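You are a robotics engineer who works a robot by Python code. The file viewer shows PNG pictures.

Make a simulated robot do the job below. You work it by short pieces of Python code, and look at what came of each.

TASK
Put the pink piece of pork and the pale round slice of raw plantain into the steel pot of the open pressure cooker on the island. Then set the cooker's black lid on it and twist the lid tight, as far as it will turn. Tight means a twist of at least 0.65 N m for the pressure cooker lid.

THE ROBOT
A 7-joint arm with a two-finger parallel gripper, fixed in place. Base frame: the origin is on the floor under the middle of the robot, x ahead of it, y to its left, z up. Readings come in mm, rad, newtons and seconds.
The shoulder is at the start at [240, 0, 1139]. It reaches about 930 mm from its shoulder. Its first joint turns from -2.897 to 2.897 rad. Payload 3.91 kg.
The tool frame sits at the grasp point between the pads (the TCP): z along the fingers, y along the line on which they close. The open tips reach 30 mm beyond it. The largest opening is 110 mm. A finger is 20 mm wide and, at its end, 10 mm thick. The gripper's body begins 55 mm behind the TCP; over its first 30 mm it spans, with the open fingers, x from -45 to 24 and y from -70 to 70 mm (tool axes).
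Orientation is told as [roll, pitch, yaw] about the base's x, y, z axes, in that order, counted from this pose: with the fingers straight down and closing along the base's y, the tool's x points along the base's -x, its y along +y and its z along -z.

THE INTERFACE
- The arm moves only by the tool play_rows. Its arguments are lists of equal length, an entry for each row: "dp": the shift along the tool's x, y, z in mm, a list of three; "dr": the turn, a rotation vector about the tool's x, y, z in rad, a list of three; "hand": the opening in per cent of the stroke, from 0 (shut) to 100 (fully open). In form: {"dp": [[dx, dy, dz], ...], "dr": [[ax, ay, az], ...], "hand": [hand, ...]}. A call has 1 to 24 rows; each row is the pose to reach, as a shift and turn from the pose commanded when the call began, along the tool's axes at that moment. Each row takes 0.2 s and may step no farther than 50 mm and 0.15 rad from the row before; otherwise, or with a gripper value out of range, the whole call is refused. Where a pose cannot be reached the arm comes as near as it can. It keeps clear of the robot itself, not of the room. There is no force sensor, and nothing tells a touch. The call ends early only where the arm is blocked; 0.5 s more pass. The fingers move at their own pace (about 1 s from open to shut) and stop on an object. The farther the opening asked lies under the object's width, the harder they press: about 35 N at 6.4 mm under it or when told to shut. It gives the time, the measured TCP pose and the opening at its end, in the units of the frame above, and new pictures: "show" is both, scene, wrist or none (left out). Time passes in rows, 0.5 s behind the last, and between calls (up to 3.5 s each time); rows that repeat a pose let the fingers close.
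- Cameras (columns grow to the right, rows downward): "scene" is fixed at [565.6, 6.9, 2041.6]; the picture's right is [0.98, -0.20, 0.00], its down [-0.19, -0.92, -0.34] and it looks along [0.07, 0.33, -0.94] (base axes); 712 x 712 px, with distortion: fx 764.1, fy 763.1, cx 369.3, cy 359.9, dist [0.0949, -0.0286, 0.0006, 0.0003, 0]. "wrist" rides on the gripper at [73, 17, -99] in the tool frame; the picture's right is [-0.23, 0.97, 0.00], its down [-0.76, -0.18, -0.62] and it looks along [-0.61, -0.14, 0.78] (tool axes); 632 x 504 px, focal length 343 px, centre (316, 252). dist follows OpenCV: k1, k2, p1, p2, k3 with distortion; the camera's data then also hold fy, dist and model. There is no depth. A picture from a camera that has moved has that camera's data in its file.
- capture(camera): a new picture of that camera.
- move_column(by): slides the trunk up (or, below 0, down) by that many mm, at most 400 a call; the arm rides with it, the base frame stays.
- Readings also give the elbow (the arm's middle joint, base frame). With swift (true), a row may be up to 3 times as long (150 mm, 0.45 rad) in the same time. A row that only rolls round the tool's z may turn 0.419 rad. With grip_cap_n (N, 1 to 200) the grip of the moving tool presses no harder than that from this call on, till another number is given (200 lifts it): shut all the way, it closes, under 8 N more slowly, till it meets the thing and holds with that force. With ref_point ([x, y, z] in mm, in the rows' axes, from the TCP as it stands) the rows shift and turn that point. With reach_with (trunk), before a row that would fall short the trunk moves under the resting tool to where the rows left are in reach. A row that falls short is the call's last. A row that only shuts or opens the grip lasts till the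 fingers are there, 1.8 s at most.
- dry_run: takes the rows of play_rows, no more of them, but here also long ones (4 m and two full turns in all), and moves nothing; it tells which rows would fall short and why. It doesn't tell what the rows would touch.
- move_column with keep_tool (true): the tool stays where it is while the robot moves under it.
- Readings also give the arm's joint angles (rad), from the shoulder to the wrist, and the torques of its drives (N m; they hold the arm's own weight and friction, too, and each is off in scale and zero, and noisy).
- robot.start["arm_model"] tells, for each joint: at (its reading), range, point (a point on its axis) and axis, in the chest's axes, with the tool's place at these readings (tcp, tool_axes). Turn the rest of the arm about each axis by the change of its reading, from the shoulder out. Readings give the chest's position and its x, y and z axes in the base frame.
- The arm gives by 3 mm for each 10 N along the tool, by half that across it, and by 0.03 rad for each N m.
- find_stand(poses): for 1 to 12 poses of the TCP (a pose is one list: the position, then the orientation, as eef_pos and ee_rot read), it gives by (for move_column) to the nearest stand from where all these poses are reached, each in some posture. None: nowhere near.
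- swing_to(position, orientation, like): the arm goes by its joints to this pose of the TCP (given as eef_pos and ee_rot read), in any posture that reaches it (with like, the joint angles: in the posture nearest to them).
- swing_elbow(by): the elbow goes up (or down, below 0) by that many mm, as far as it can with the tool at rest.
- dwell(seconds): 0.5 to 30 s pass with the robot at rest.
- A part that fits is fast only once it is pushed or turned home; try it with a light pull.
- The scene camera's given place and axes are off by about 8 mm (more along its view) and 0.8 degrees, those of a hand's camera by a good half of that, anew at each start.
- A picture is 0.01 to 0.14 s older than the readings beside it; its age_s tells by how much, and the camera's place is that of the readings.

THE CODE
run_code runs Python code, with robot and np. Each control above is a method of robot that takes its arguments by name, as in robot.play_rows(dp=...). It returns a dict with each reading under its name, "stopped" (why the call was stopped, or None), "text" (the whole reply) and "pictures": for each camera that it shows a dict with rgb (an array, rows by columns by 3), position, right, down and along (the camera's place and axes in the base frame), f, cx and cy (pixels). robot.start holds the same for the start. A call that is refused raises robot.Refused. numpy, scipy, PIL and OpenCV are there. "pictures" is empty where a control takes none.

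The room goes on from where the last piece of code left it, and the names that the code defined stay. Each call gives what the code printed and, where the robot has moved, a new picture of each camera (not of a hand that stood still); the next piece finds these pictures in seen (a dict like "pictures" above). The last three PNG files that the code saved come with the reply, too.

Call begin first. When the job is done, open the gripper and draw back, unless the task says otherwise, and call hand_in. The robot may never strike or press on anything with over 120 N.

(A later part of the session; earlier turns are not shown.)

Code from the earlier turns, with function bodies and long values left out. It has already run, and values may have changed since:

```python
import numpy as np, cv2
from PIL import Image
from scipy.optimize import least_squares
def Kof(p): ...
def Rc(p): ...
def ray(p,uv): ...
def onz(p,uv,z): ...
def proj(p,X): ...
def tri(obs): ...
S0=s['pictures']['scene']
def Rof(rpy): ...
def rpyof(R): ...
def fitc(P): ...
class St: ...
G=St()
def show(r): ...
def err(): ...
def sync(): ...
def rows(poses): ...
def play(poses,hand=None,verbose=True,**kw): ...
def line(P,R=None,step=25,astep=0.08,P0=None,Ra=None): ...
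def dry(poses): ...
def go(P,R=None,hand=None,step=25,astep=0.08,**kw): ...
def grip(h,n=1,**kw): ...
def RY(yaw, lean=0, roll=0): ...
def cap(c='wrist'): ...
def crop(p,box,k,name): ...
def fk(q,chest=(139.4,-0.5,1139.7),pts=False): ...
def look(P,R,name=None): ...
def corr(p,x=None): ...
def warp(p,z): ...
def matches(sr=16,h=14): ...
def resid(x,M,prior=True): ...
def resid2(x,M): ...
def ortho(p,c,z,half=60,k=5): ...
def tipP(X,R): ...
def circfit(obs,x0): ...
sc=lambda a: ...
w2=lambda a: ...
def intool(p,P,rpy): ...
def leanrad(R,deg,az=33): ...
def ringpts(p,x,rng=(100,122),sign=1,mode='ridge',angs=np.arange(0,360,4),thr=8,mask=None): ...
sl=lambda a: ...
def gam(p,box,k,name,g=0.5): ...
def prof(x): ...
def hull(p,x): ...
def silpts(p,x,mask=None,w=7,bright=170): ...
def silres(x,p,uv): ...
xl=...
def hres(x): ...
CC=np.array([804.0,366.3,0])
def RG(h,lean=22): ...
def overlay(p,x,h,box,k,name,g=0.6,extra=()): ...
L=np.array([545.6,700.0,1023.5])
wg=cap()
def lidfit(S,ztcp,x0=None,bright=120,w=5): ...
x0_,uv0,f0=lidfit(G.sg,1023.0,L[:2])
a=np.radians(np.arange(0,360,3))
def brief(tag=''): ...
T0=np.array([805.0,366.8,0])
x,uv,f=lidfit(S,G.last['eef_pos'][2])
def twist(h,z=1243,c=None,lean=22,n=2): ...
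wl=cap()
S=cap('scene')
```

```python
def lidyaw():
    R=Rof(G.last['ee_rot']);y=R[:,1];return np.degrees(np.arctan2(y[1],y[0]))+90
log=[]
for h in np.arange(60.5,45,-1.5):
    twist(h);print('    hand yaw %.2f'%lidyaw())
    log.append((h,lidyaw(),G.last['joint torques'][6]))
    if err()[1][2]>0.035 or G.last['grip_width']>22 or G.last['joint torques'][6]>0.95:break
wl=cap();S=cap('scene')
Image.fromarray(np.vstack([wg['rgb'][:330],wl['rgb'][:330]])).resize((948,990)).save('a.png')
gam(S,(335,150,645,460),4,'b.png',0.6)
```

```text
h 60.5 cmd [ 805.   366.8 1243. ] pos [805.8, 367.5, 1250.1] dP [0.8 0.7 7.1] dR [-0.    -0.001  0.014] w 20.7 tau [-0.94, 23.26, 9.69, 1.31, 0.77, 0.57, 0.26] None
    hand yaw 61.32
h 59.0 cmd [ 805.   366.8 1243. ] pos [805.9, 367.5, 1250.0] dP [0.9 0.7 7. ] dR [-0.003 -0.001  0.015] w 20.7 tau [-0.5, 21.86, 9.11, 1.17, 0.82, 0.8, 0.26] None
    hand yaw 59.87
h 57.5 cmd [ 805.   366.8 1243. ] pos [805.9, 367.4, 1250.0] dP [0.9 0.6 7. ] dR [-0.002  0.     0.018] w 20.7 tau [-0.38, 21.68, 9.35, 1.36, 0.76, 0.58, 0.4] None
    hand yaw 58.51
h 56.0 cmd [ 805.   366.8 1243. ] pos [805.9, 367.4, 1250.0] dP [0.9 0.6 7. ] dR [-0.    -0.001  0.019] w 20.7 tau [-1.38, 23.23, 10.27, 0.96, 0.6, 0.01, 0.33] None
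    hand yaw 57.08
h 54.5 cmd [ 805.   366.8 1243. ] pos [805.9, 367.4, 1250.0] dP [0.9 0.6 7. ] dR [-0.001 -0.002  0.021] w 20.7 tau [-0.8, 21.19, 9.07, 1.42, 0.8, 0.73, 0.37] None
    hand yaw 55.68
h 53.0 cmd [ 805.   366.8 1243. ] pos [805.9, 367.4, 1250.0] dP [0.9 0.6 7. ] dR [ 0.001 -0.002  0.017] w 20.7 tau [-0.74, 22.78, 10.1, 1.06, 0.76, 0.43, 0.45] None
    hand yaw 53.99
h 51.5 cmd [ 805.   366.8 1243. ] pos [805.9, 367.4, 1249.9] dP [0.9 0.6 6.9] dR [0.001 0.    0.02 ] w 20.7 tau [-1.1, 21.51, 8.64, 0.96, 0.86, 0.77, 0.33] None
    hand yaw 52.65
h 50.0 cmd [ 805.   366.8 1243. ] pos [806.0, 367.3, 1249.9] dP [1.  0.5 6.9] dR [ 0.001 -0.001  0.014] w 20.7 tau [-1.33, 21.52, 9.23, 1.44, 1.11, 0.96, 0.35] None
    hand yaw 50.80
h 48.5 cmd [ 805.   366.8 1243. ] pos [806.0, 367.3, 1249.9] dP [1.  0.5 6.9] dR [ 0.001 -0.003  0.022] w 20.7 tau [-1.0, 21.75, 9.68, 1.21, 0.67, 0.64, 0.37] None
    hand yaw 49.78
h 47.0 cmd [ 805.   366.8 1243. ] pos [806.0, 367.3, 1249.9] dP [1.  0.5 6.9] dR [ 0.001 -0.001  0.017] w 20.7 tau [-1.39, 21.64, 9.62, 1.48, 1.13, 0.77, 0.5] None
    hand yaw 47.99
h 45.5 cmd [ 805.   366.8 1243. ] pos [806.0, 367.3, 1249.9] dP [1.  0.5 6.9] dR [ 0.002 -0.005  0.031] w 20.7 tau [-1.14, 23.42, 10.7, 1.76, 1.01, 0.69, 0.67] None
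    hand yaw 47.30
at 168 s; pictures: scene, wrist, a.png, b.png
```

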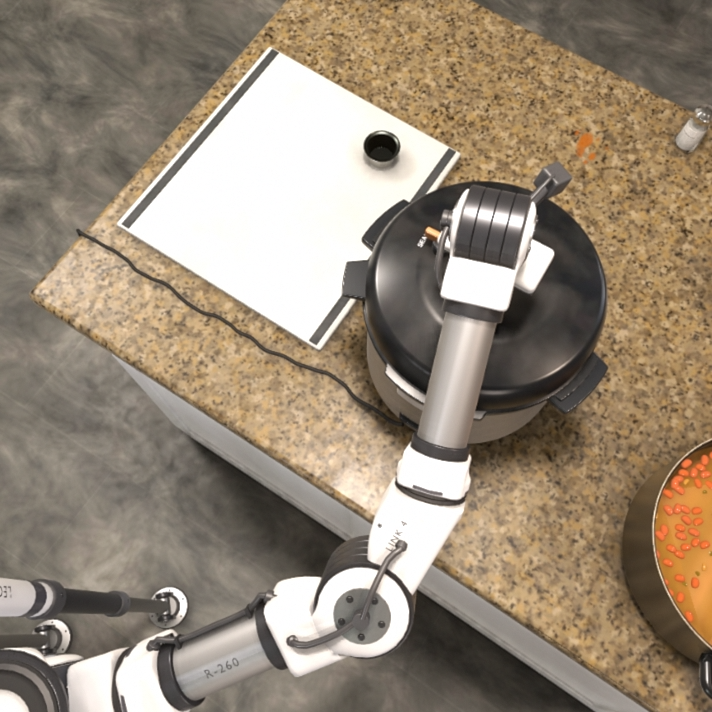

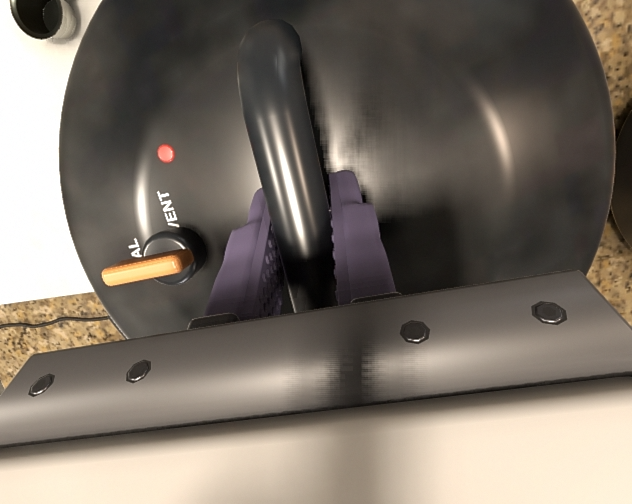

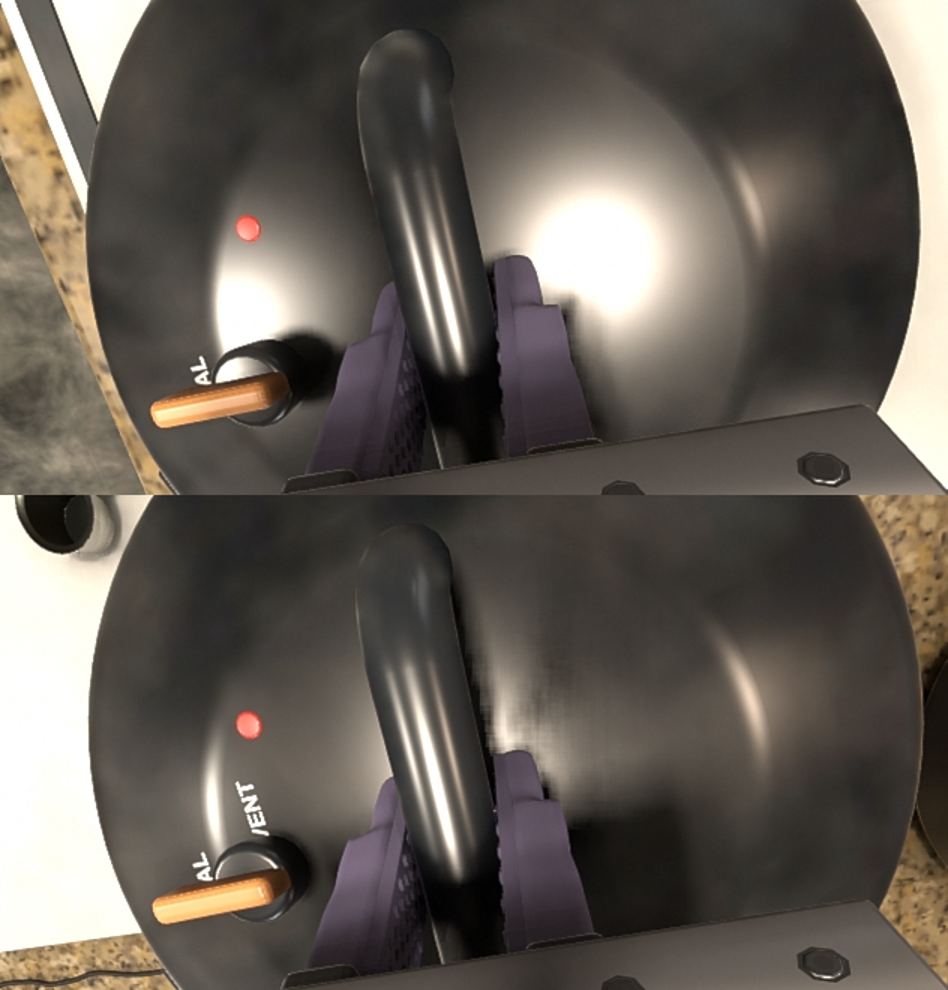

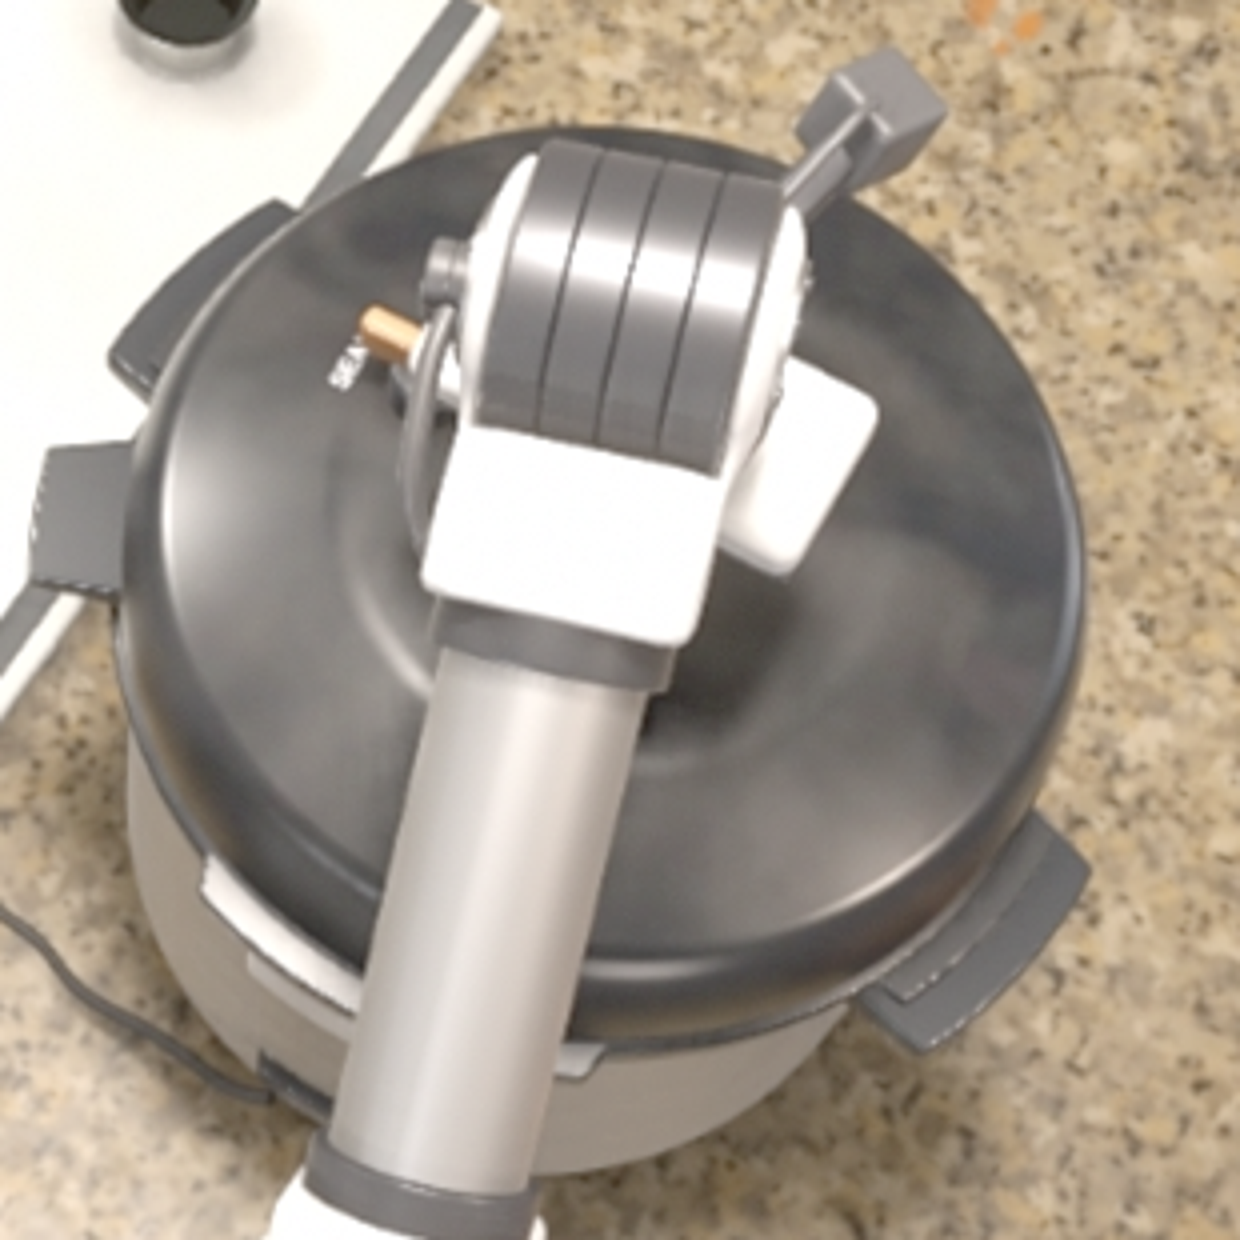

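```python
def reddot(w):
    a=w['rgb'][120:190,130:210].astype(float);m=np.clip(a[...,0]-a[...,1]-40,0,None)
    yy,xx=np.mgrid[120:190,130:210];return np.array([(m*xx).sum(),(m*yy).sum()])/m.sum()
print(reddot(wg),reddot(wl))
for h in np.arange(44.7,38,-0.8):
    twist(h);print('    hand yaw %.2f'%lidyaw(),reddot(cap()))
    log.append((h,lidyaw(),G.last['joint torques'][6]))
    if err()[1][2]>0.06 or G.last['grip_width']>22.5 or G.last['joint torques'][6]>1.1:break
wl=cap();S=cap('scene')
Image.fromarray(np.vstack([wg['rgb'][:330],wl['rgb'][:330]])).resize((948,990)).save('a.png')
gam(S,(335,150,645,460),4,'b.png',0.6)
```

```text
[165.49  151.186] [165.379 152.634]
h 44.7 cmd [ 805.   366.8 1243. ] pos [805.9, 367.2, 1249.9] dP [0.9 0.4 6.9] dR [ 0.003 -0.004  0.033] w 20.7 tau [-1.27, 21.56, 9.76, 1.16, 0.81, 0.57, 0.7] None
    hand yaw 46.59 [164.967 154.209]
h 43.9 cmd [ 805.   366.8 1243. ] pos [805.9, 367.2, 1249.9] dP [0.9 0.4 6.9] dR [ 0.003 -0.002  0.033] w 21.0 tau [-2.61, 22.9, 10.65, 1.28, 0.96, 0.2, 0.77] None
    hand yaw 45.78 [164.496 155.85 ]
h 43.1 cmd [ 805.   366.8 1243. ] pos [804.9, 367.7, 1250.0] dP [-0.1  0.9  7. ] dR [0.003 0.004 0.033] w 21.9 tau [-1.84, 23.7, 10.42, 1.07, 0.74, 0.59, 0.75] None
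    hand yaw 45.00 [163.795 157.803]
h 42.3 cmd [ 805.   366.8 1243. ] pos [804.8, 367.7, 1249.9] dP [-0.2  0.9  6.9] dR [0.005 0.002 0.035] w 21.6 tau [-2.44, 21.76, 10.02, 1.63, 1.16, 0.39, 0.79] None
    hand yaw 44.32 [163.451 159.545]
h 41.5 cmd [ 805.   366.8 1243. ] pos [804.8, 367.6, 1249.9] dP [-0.2  0.8  6.9] dR [ 0.    -0.001  0.036] w 22.2 tau [-1.87, 22.16, 9.57, 1.13, 0.71, 0.13, 0.81] None
    hand yaw 43.56 [162.559 161.703]
h 40.7 cmd [ 805.   366.8 1243. ] pos [804.8, 367.6, 1249.8] dP [-0.2  0.8  6.8] dR [0.001 0.004 0.033] w 22.7 tau [-1.98, 22.37, 9.6, 0.52, 0.53, 0.09, 0.76] None
    hand yaw 42.58 [162.076 163.596]
at 172 s; pictures: scene, wrist, a.png, b.png
```

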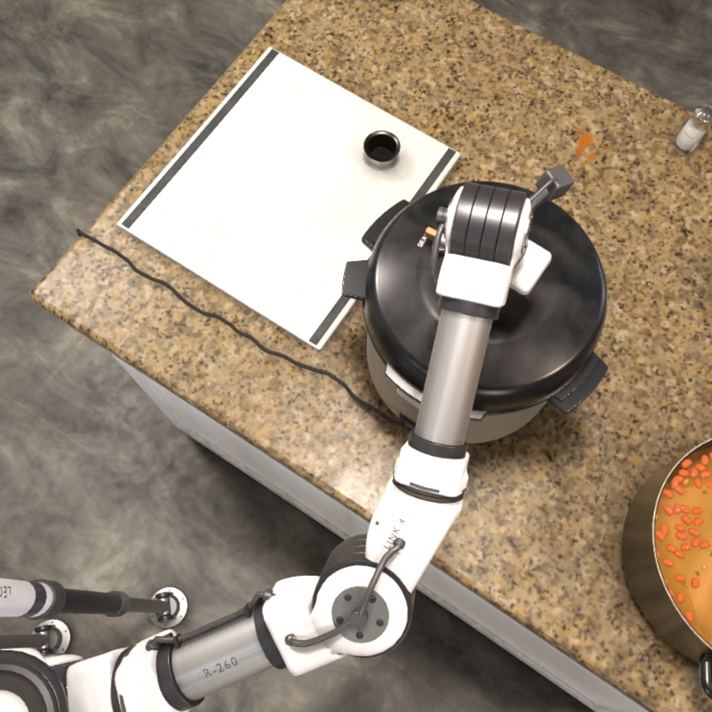

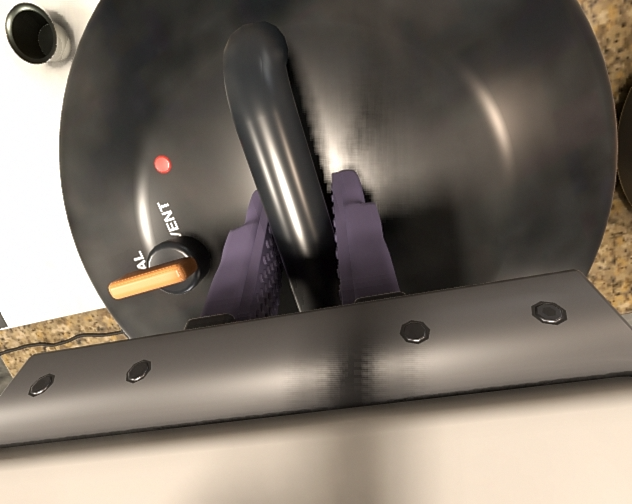

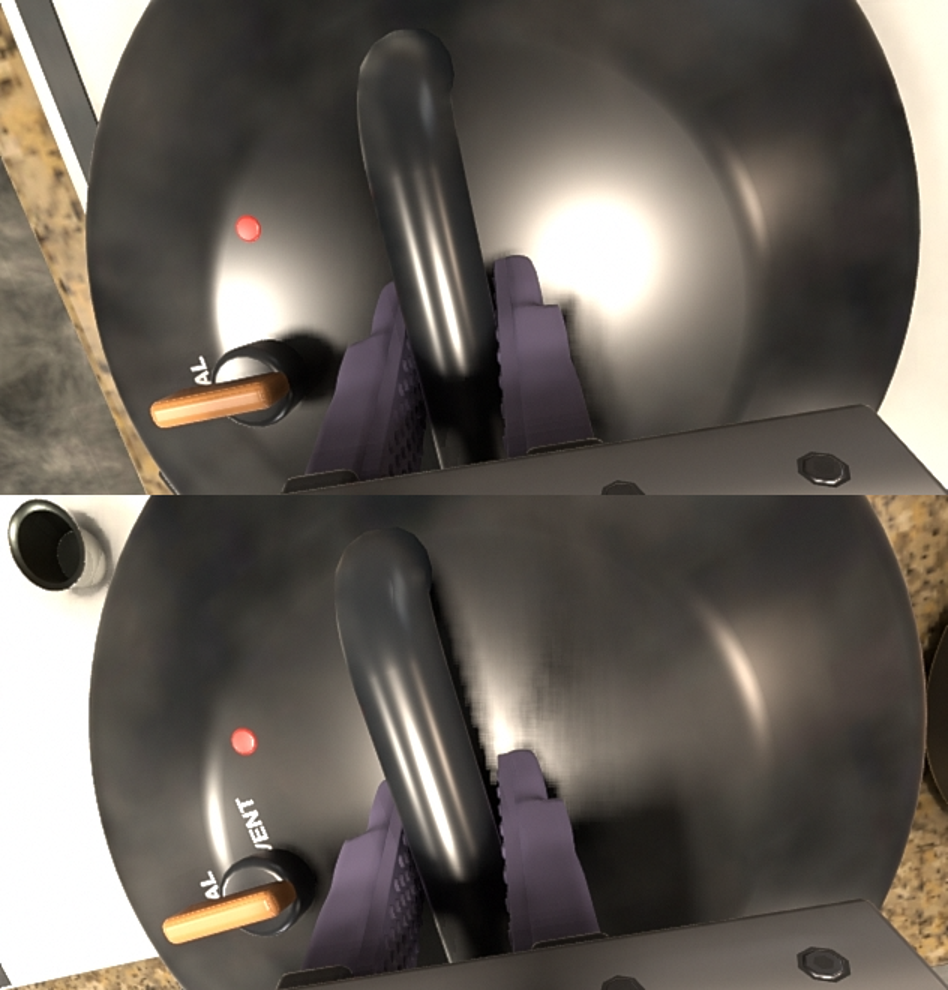

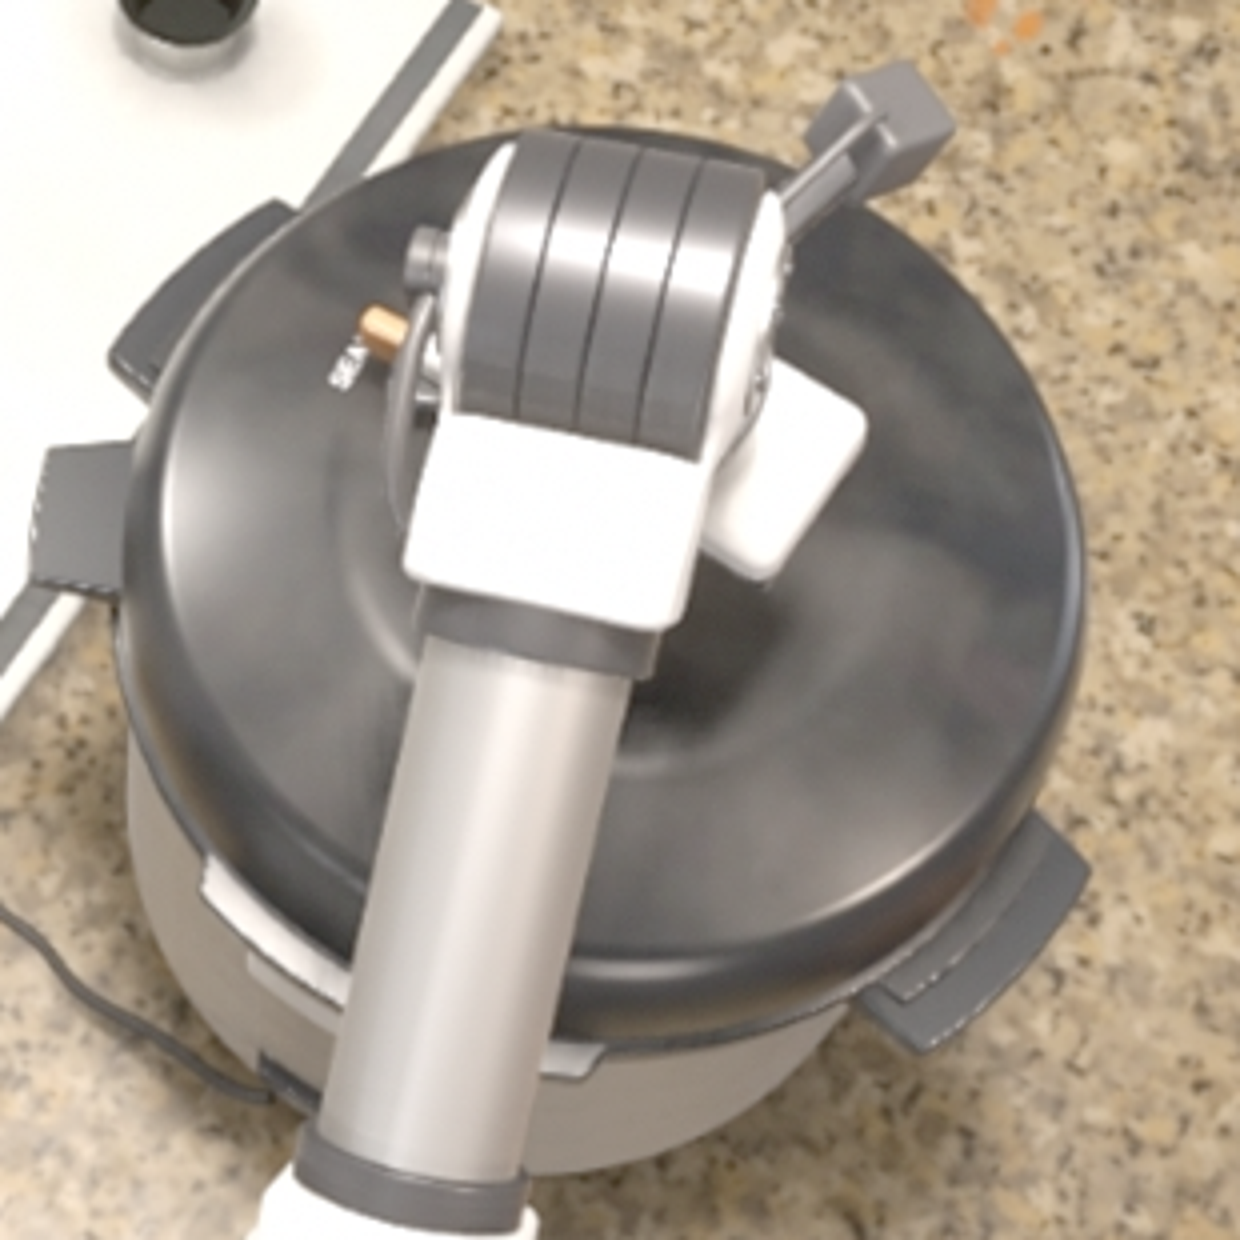

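```python
def shift(Sa,Sb,box):
    x0,y0,x1,y1=box
    a,b=[cv2.cvtColor(p['rgb'][y0:y1,x0:x1],cv2.COLOR_RGB2GRAY).astype('f4') for p in (Sa,Sb)]
    return cv2.findTransformECC(a,b,np.eye(2,3,dtype='f4'),cv2.MOTION_TRANSLATION,(3,100,1e-6),None,3)[1][:,2]
Sa=S
for h in (39.5,38.3,37):
    twist(h);Sb=cap('scene');print('    hand yaw %.2f'%lidyaw(),'tab',shift(Sa,Sb,(336,252,372,304)),'ear',shift(S0,Sb,(575,375,615,420)))
print([robot.dwell(seconds=0.5)['joint torques'][6] for i in range(4)])
for h in (41,44,46,47):
    twist(h);print('    hand yaw %.2f'%lidyaw(),reddot(cap()))
for z in (1249,1253,1256):
    twist(47,z);Sb=cap('scene');print('tab',shift(Sa,Sb,(336,252,372,304)),'ear',shift(S0,Sb,(575,375,615,420)))
twist(47,1248)
```

```text
h 39.5 cmd [ 805.   366.8 1243. ] pos [804.7, 367.5, 1249.8] dP [-0.3  0.7  6.8] dR [0.003 0.004 0.04 ] w 22.8 tau [-1.97, 22.65, 10.84, 0.94, 0.48, -0.12, 0.86] None
    hand yaw 41.80 tab [ 0.013 -0.022] ear [ 0.009 -0.003]
h 38.3 cmd [ 805.   366.8 1243. ] pos [804.6, 367.4, 1249.8] dP [-0.4  0.6  6.8] dR [0.003 0.002 0.037] w 23.4 tau [-1.63, 23.06, 10.33, 0.59, 0.38, -0.12, 0.86] None
    hand yaw 40.40 tab [ 0.021 -0.028] ear [0.004 0.003]
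h 37.0 cmd [ 805.   366.8 1243. ] pos [804.5, 367.2, 1249.8] dP [-0.5  0.4  6.8] dR [0.003 0.    0.037] w 23.8 tau [-1.78, 21.72, 9.74, 0.87, 0.52, 0.08, 0.88] None
    hand yaw 39.12 tab [ 0.009 -0.018] ear [ 0.011 -0.015]
[0.87, 0.84, 0.87, 0.83]
h 41.0 cmd [ 805.   366.8 1243. ] pos [804.3, 366.3, 1248.9] dP [-0.7 -0.5  5.9] dR [ 0.001 -0.001  0.015] w 23.1 tau [-2.4, 22.38, 11.41, 1.49, 0.74, -0.68, 0.39] None
    hand yaw 41.86 [159.88  164.512]
h 44.0 cmd [ 805.   366.8 1243. ] pos [804.1, 366.1, 1248.9] dP [-0.9 -0.7  5.9] dR [0.003 0.003 0.016] w 21.3 tau [-2.25, 23.33, 11.19, 1.1, 0.42, -0.86, 0.37] None
    hand yaw 44.93 [162.253 154.867]
h 46.0 cmd [ 805.   366.8 1243. ] pos [804.0, 366.0, 1249.0] dP [-1.  -0.8  6. ] dR [ 0.003 -0.001  0.015] w 20.8 tau [-2.55, 24.13, 11.46, 0.04, 0.09, -1.61, 0.33] None
    hand yaw 46.87 [163.387 149.628]
h 47.0 cmd [ 805.   366.8 1243. ] pos [804.0, 366.0, 1249.0] dP [-1.  -0.8  6. ] dR [0.003 0.003 0.006] w 20.7 tau [-2.61, 23.56, 11.78, 0.69, 0.6, -1.0, 0.14] None
    hand yaw 47.33 [163.864 148.207]
h 47.0 cmd [ 805.   366.8 1249. ] pos [804.0, 366.0, 1249.0] dP [-1.  -0.8  0. ] dR [0.003 0.005 0.008] w 20.6 tau [-1.98, 30.43, 16.82, 0.64, -0.36, -2.67, 0.13] None
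tab [ 0.017 -0.016] ear [ 0.01  -0.004]
h 47.0 cmd [ 805.   366.8 1253. ] pos [804.8, 366.6, 1249.2] dP [-0.2 -0.2 -3.8] dR [0.001 0.009 0.007] w 20.6 tau [-1.87, 35.98, 19.27, 0.33, -0.97, -3.25, 0.18] None
tab [ 0.434 -0.608] ear [ 0.005 -0.022]
h 47.0 cmd [ 805.   366.8 1256. ] pos [805.1, 366.7, 1249.3] dP [ 0.1 -0.1 -6.7] dR [-0.004  0.01   0.01 ] w 20.6 tau [-1.11, 38.57, 22.02, 0.01, -0.96, -3.34, 0.22] None
tab [ 0.687 -1.021] ear [0.034 0.006]
h 47.0 cmd [ 805.   366.8 1248. ] pos [804.1, 365.5, 1249.2] dP [-0.9 -1.3  1.2] dR [-0.002  0.003  0.007] w 20.6 tau [-1.92, 29.26, 15.24, 0.81, -0.28, -2.28, 0.23] None
at 182 s; pictures: scene, wrist
```

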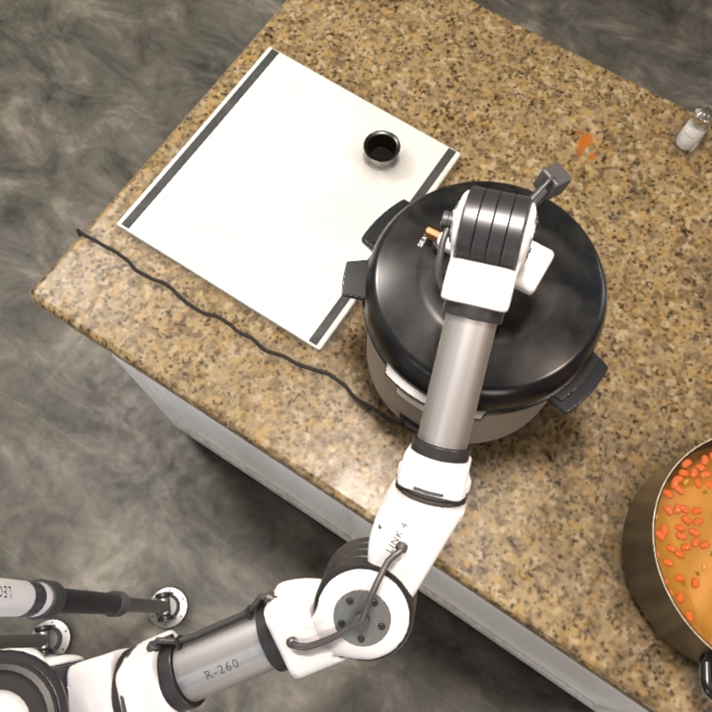

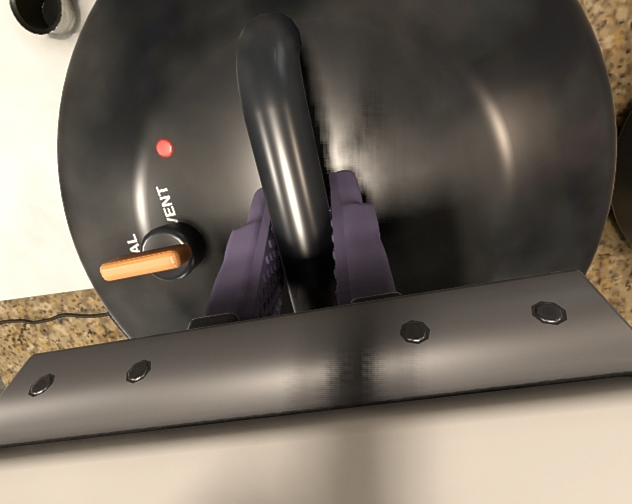

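```python
twist(47,1243);Sb=cap('scene');print('tab',shift(Sa,Sb,(336,252,372,304)),'ear',shift(S0,Sb,(575,375,615,420)),'ledge',shift(Sa,Sb,(380,355,412,400)))
for h in (45,43,41,39,37.5):
    twist(h);Sb=cap('scene');print('    hand yaw %.2f'%lidyaw(),'tab',shift(Sa,Sb,(336,252,372,304)),'ear',shift(S0,Sb,(575,375,615,420)))
for h in (41,44,46): twist(h)
twist(46,1246)
play([(G.P,G.R)]*5,[16,22,28,34,38])
robot.dwell(seconds=0.5)
wl=cap();crop(wl,(60,0,600,330),2,'a.png')
```

```text
h 47.0 cmd [ 805.   366.8 1243. ] pos [804.0, 365.5, 1249.2] dP [-1.  -1.3  6.2] dR [-0.002  0.003  0.007] w 20.6 tau [-2.41, 23.12, 10.67, 0.76, 0.55, -0.73, 0.18] None
tab [ 0.026 -0.053] ear [ 0.016 -0.01 ] ledge [ 0.014 -0.017]
h 45.0 cmd [ 805.   366.8 1243. ] pos [804.1, 365.5, 1249.2] dP [-0.9 -1.3  6.2] dR [-0.001  0.     0.033] w 20.7 tau [-2.24, 23.07, 10.56, 1.15, 0.55, -0.64, 0.74] None
    hand yaw 46.88 tab [ 0.011 -0.05 ] ear [ 0.001 -0.008]
h 43.0 cmd [ 805.   366.8 1243. ] pos [804.3, 365.8, 1249.2] dP [-0.7 -1.   6.2] dR [ 0.001 -0.003  0.036] w 21.7 tau [-2.83, 23.48, 10.44, 1.06, 0.61, -0.59, 0.78] None
    hand yaw 45.08 tab [ 0.003 -0.034] ear [ 0.001 -0.006]
h 41.0 cmd [ 805.   366.8 1243. ] pos [804.6, 366.0, 1249.3] dP [-0.4 -0.8  6.3] dR [ 0.003 -0.002  0.038] w 22.3 tau [-2.66, 22.87, 10.64, 1.13, 0.69, -0.47, 0.75] None
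    hand yaw 43.20 tab [ 0.027 -0.051] ear [ 0.003 -0.003]
h 39.0 cmd [ 805.   366.8 1243. ] pos [804.5, 366.6, 1248.7] dP [-0.5 -0.2  5.7] dR [-0.001 -0.001  0.034] w 23.1 tau [-2.0, 23.03, 10.73, 1.02, 0.5, -0.13, 0.82] None
    hand yaw 40.92 tab [ 0.011 -0.048] ear [ 0.002 -0.005]
h 37.5 cmd [ 805.   366.8 1243. ] pos [804.4, 366.5, 1248.7] dP [-0.6 -0.3  5.7] dR [ 0.001 -0.002  0.041] w 23.6 tau [-1.63, 22.77, 10.36, 1.04, 0.42, -0.18, 0.87] None
    hand yaw 39.85 tab [ 0.012 -0.045] ear [ 0.001 -0.003]
h 41.0 cmd [ 805.   366.8 1243. ] pos [804.1, 366.2, 1248.7] dP [-0.9 -0.6  5.7] dR [0.002 0.    0.013] w 22.7 tau [-2.2, 21.39, 10.19, 1.01, 0.63, -0.64, 0.4] None
h 44.0 cmd [ 805.   366.8 1243. ] pos [805.3, 365.6, 1249.7] dP [ 0.3 -1.2  6.7] dR [ 0.003 -0.003  0.008] w 21.7 tau [-2.51, 21.71, 10.21, 0.96, 0.53, -0.71, 0.35] None
h 46.0 cmd [ 805.   366.8 1243. ] pos [805.2, 365.6, 1249.7] dP [ 0.2 -1.2  6.7] dR [ 0.004 -0.002  0.012] w 21.0 tau [-2.28, 22.85, 11.56, 1.29, 0.55, -0.92, 0.26] None
h 46.0 cmd [ 805.   366.8 1246. ] pos [805.3, 365.6, 1249.7] dP [ 0.3 -1.2  3.7] dR [0.003 0.002 0.015] w 20.8 tau [-2.63, 26.94, 14.15, 0.95, 0.15, -1.67, 0.28] None
t 191.0 pos [804.5, 366.7, 1247.9] rot [-0.004, 0.385, -2.343] w 42.1 stop None
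   q [-0.016, 1.824, -1.157, 1.058, -1.662, 1.684, 0.298] tau [-0.13, 22.64, 10.64, -0.02, -0.15, -0.52, -0.07] elb [584.1, 36.8, 1269.9] chest z 1165.5
   err [-0.5 -0.1  1.9] [ 0.003  0.002 -0.003]
at 192 s; pictures: scene, wrist, a.png
```

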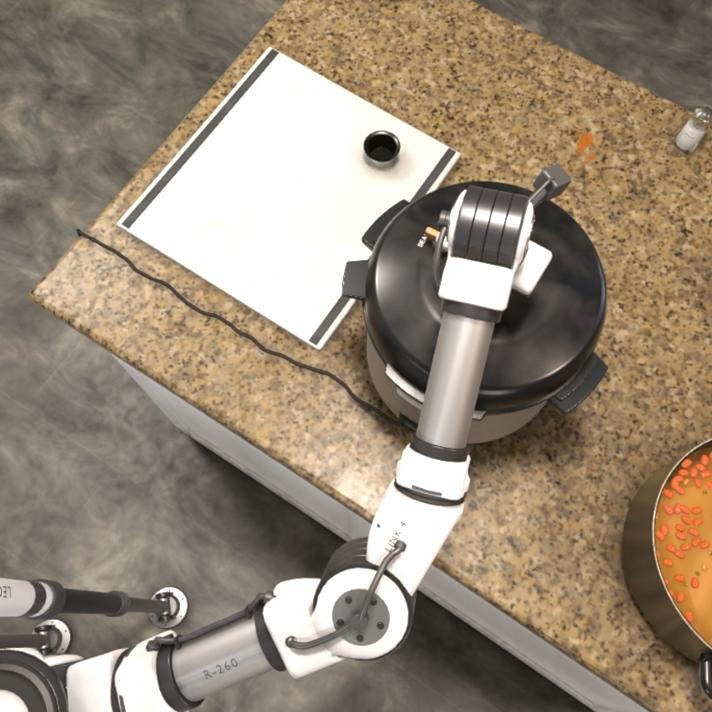

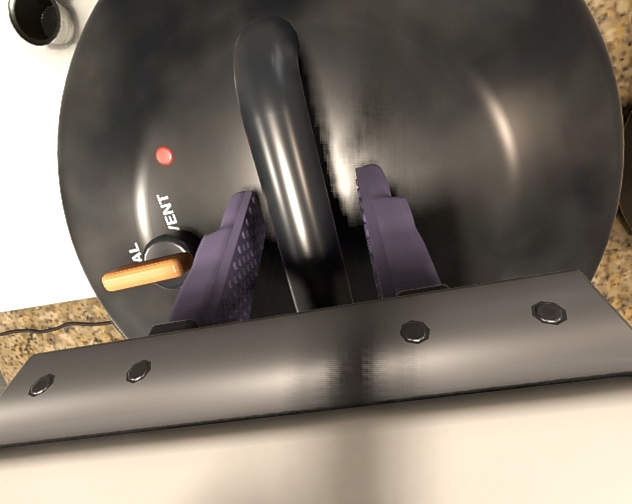

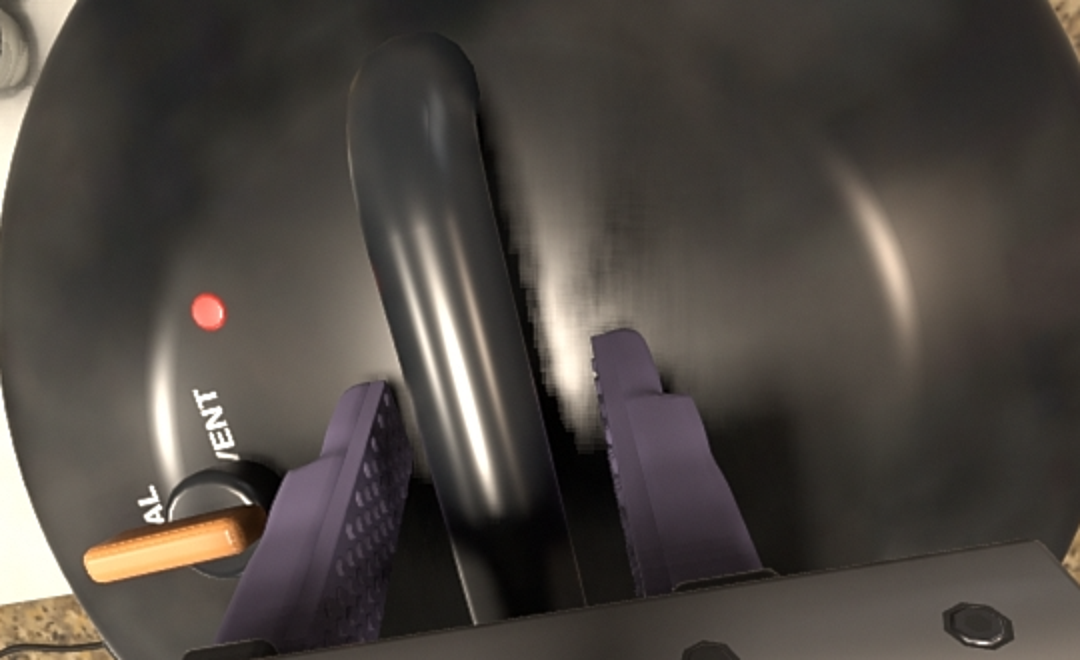

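```python
Rr=G.R
way=[(G.P-90*Rr[:,2],Rr),((620,290,1335),leanrad(RY(-90,0),20)),((520,260,1310),RY(0,20)),((540,300,1220),RY(12,28))]
t=dry(way)['text'];print(t)
if t=='every row is in reach':
    go(*way[0],step=12)
    go(*way[1],hand=100);go(*way[2],astep=0.1);go(*way[3])
    w=cap();gam(w,(100,60,560,340),3,'a.png',0.7)
    Sb=cap('scene');print('tab',shift(Sa,Sb,(336,252,372,304)),'ear',shift(S0,Sb,(575,375,615,420)),'cup',shift(S0,Sb,(355,122,410,178)),'beanpot',shift(S0,Sb,(640,440,712,640)),'mat',shift(S0,Sb,(435,135,475,175)))
    gam(Sb,(335,150,645,460),4,'b.png',0.7)
```

```text
every row is in reach
t 193.6 pos [783.1, 344.5, 1331.1] rot [-0.005, 0.386, -2.34] w 42.1 stop None
   q [-0.026, 1.962, -1.093, 0.956, -1.602, 1.803, 0.258] tau [-0.28, 21.94, 9.01, -0.1, -0.13, -0.45, -0.03] elb [566.9, 40.3, 1314.5] chest z 1161.8
   err [1.52  1.952 1.653] [0.005 0.002 0.001]
t 196.0 pos [620.6, 290.0, 1334.8] rot [0.297, 0.186, -1.543] w 109.9 stop None
   q [0.232, 1.986, -0.942, 1.613, -1.381, 1.936, -0.052] tau [-0.27, 16.37, 10.08, -2.05, -0.28, -0.16, -0.03] elb [558.1, -45.3, 1323.4] chest z 1162.1
   err [ 0.6  0.  -0.2] [-0.001 -0.001 -0.   ]
t 199.9 pos [519.4, 262.9, 1311.4] rot [-0.002, -0.346, -0.004] w 109.9 stop None
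   q [0.286, 2.098, -0.927, 1.885, -1.185, 2.014, -1.363] tau [-0.28, 12.06, 9.02, -3.26, -0.38, 0.03, -0.07] elb [536.7, -57.8, 1361.3] chest z 1161.8
   err [-0.6  2.9  1.4] [-0.002  0.003 -0.005]
t 201.3 pos [541.3, 299.8, 1220.4] rot [0.001, -0.483, 0.205] w 109.9 stop None
   q [0.258, 1.983, -1.089, 2.084, -1.457, 1.82, -1.471] tau [0.06, 12.97, 11.03, -3.26, -0.41, 0.06, -0.02] elb [559.0, -52.2, 1321.0] chest z 1161.9
   err [ 1.3 -0.2  0.4] [-0.     0.006 -0.004]
tab [ 0.007 -0.063] ear [-0.008 -0.005] cup [ 0.055 -0.046] beanpot [0.001 0.013] mat [ 0.025 -0.016]
at 201 s; pictures: scene, wrist, a.png, b.png
```

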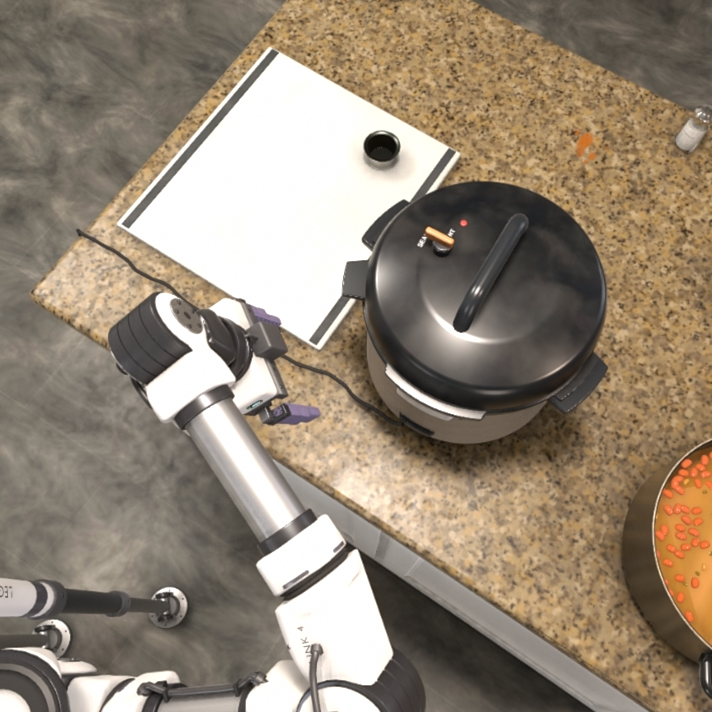

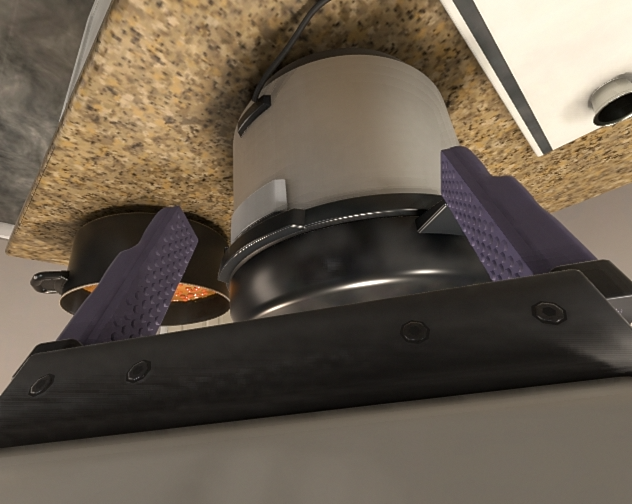

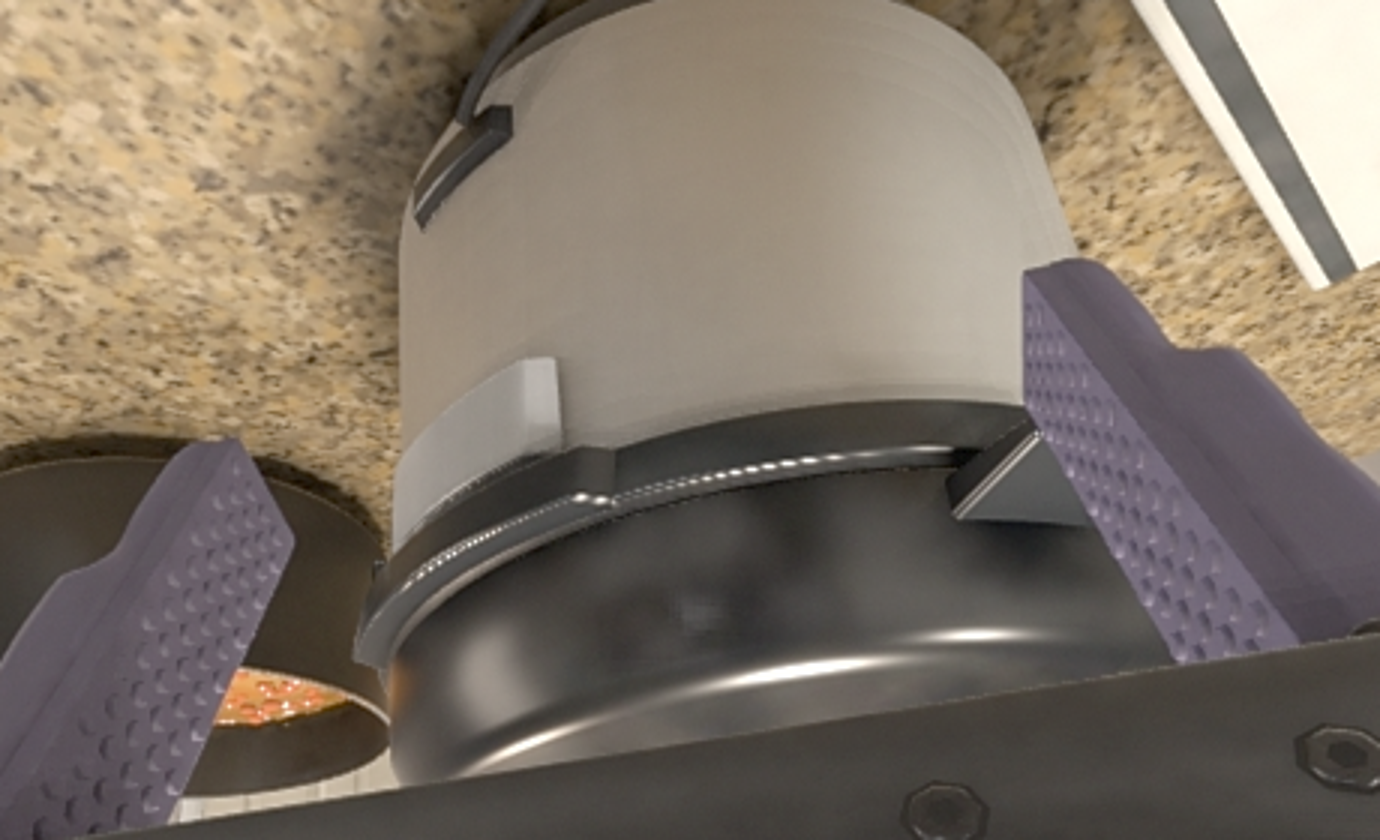

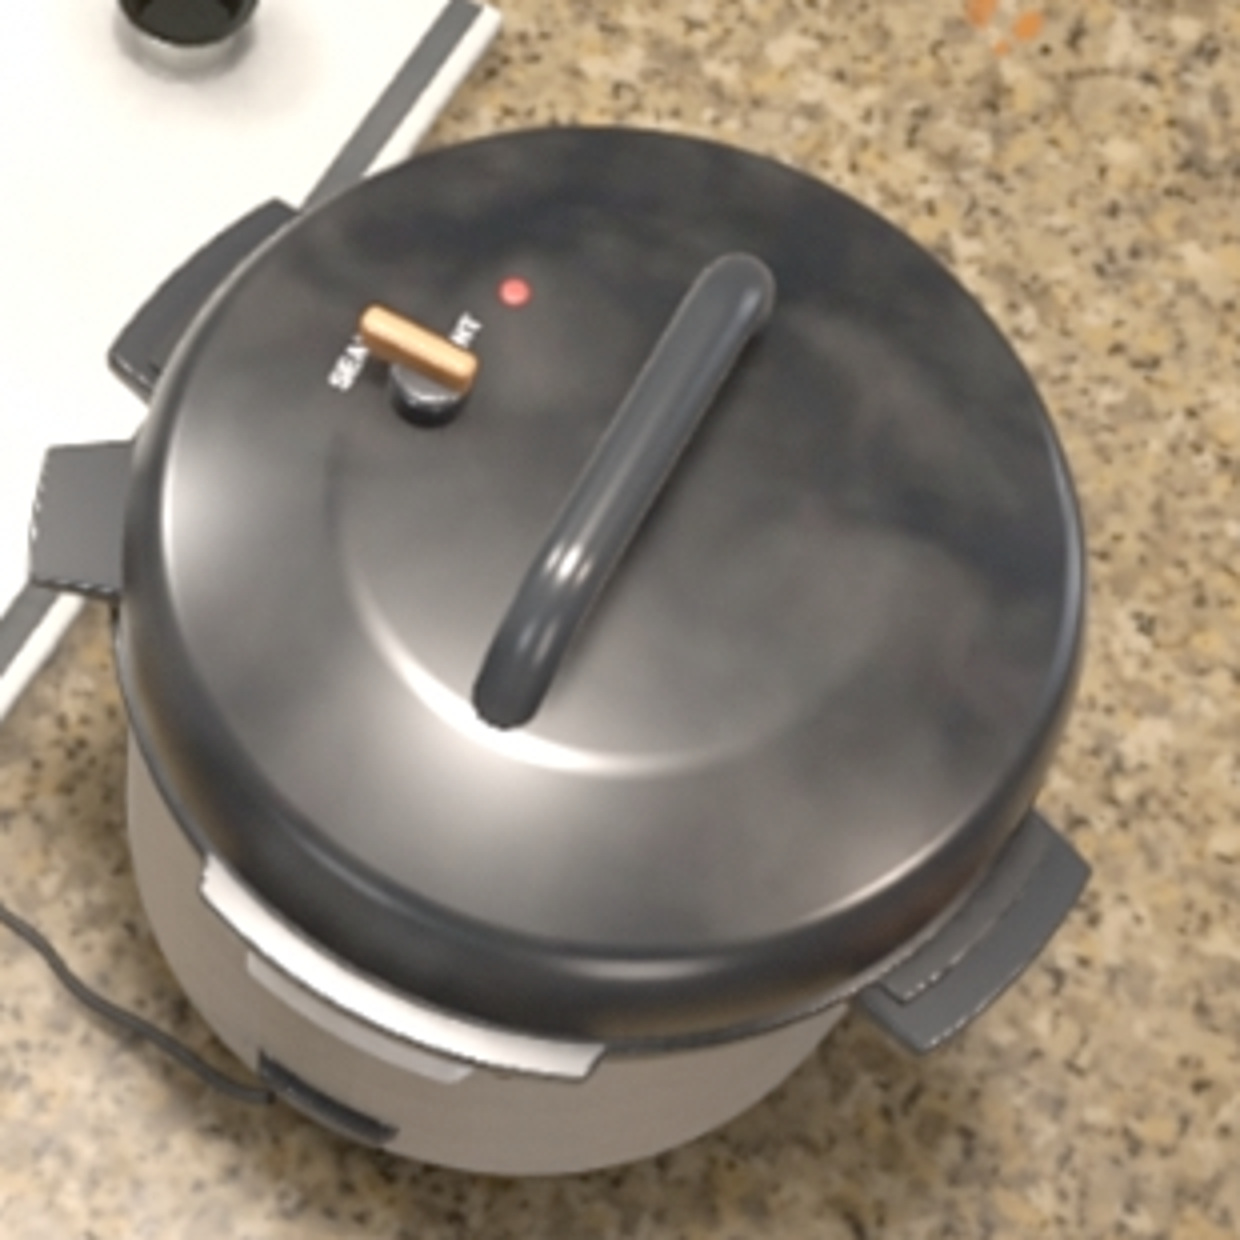

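```python
p=line((460,240,1290),RY(0,10));print(dry(p)['text']);play(p);robot.dwell(seconds=1)
```

```text
every row is in reach
t 202.8 pos [459.1, 239.3, 1290.3] rot [-0.003, -0.171, -0.004] w 109.9 stop None
   q [0.318, 2.056, -0.86, 1.997, -0.958, 1.981, -1.197] tau [-0.07, 11.41, 8.97, -3.41, -0.12, 0.09, 0.05] elb [540.1, -68.1, 1346.1] chest z 1161.9
   err [-0.9 -0.7  0.3] [-0.003  0.004 -0.005]
at 204 s; pictures: scene, wrist
```

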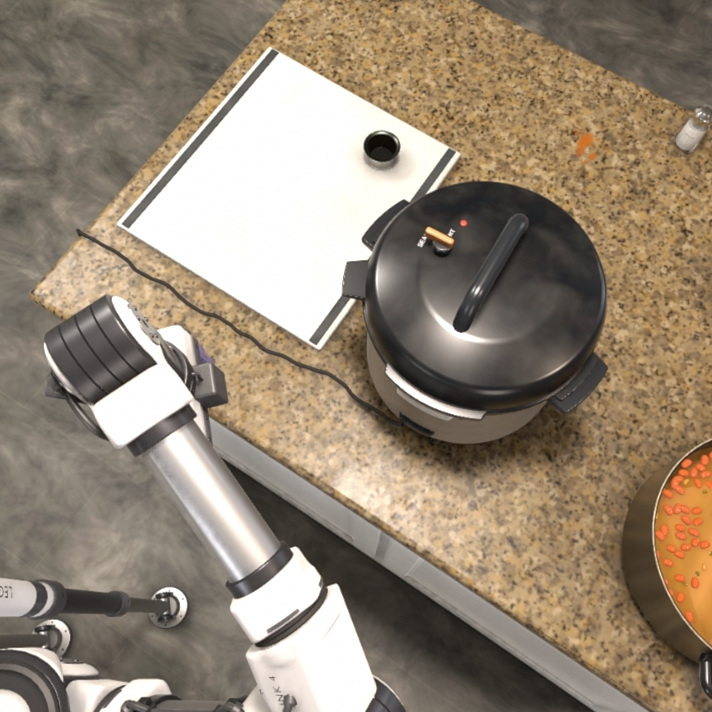

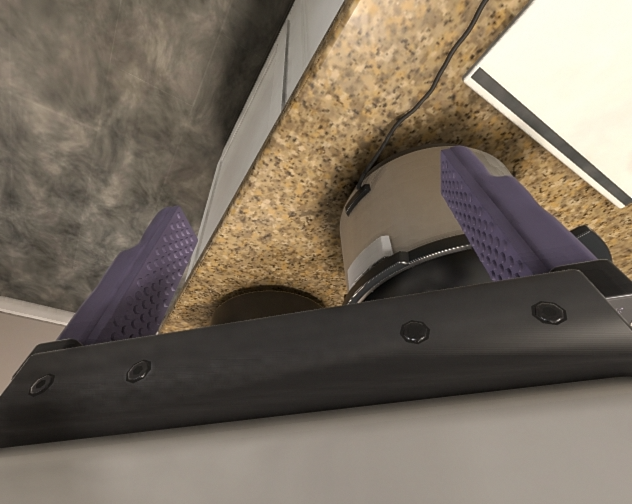

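Request:
hand_in()

```text
Handed in.
```

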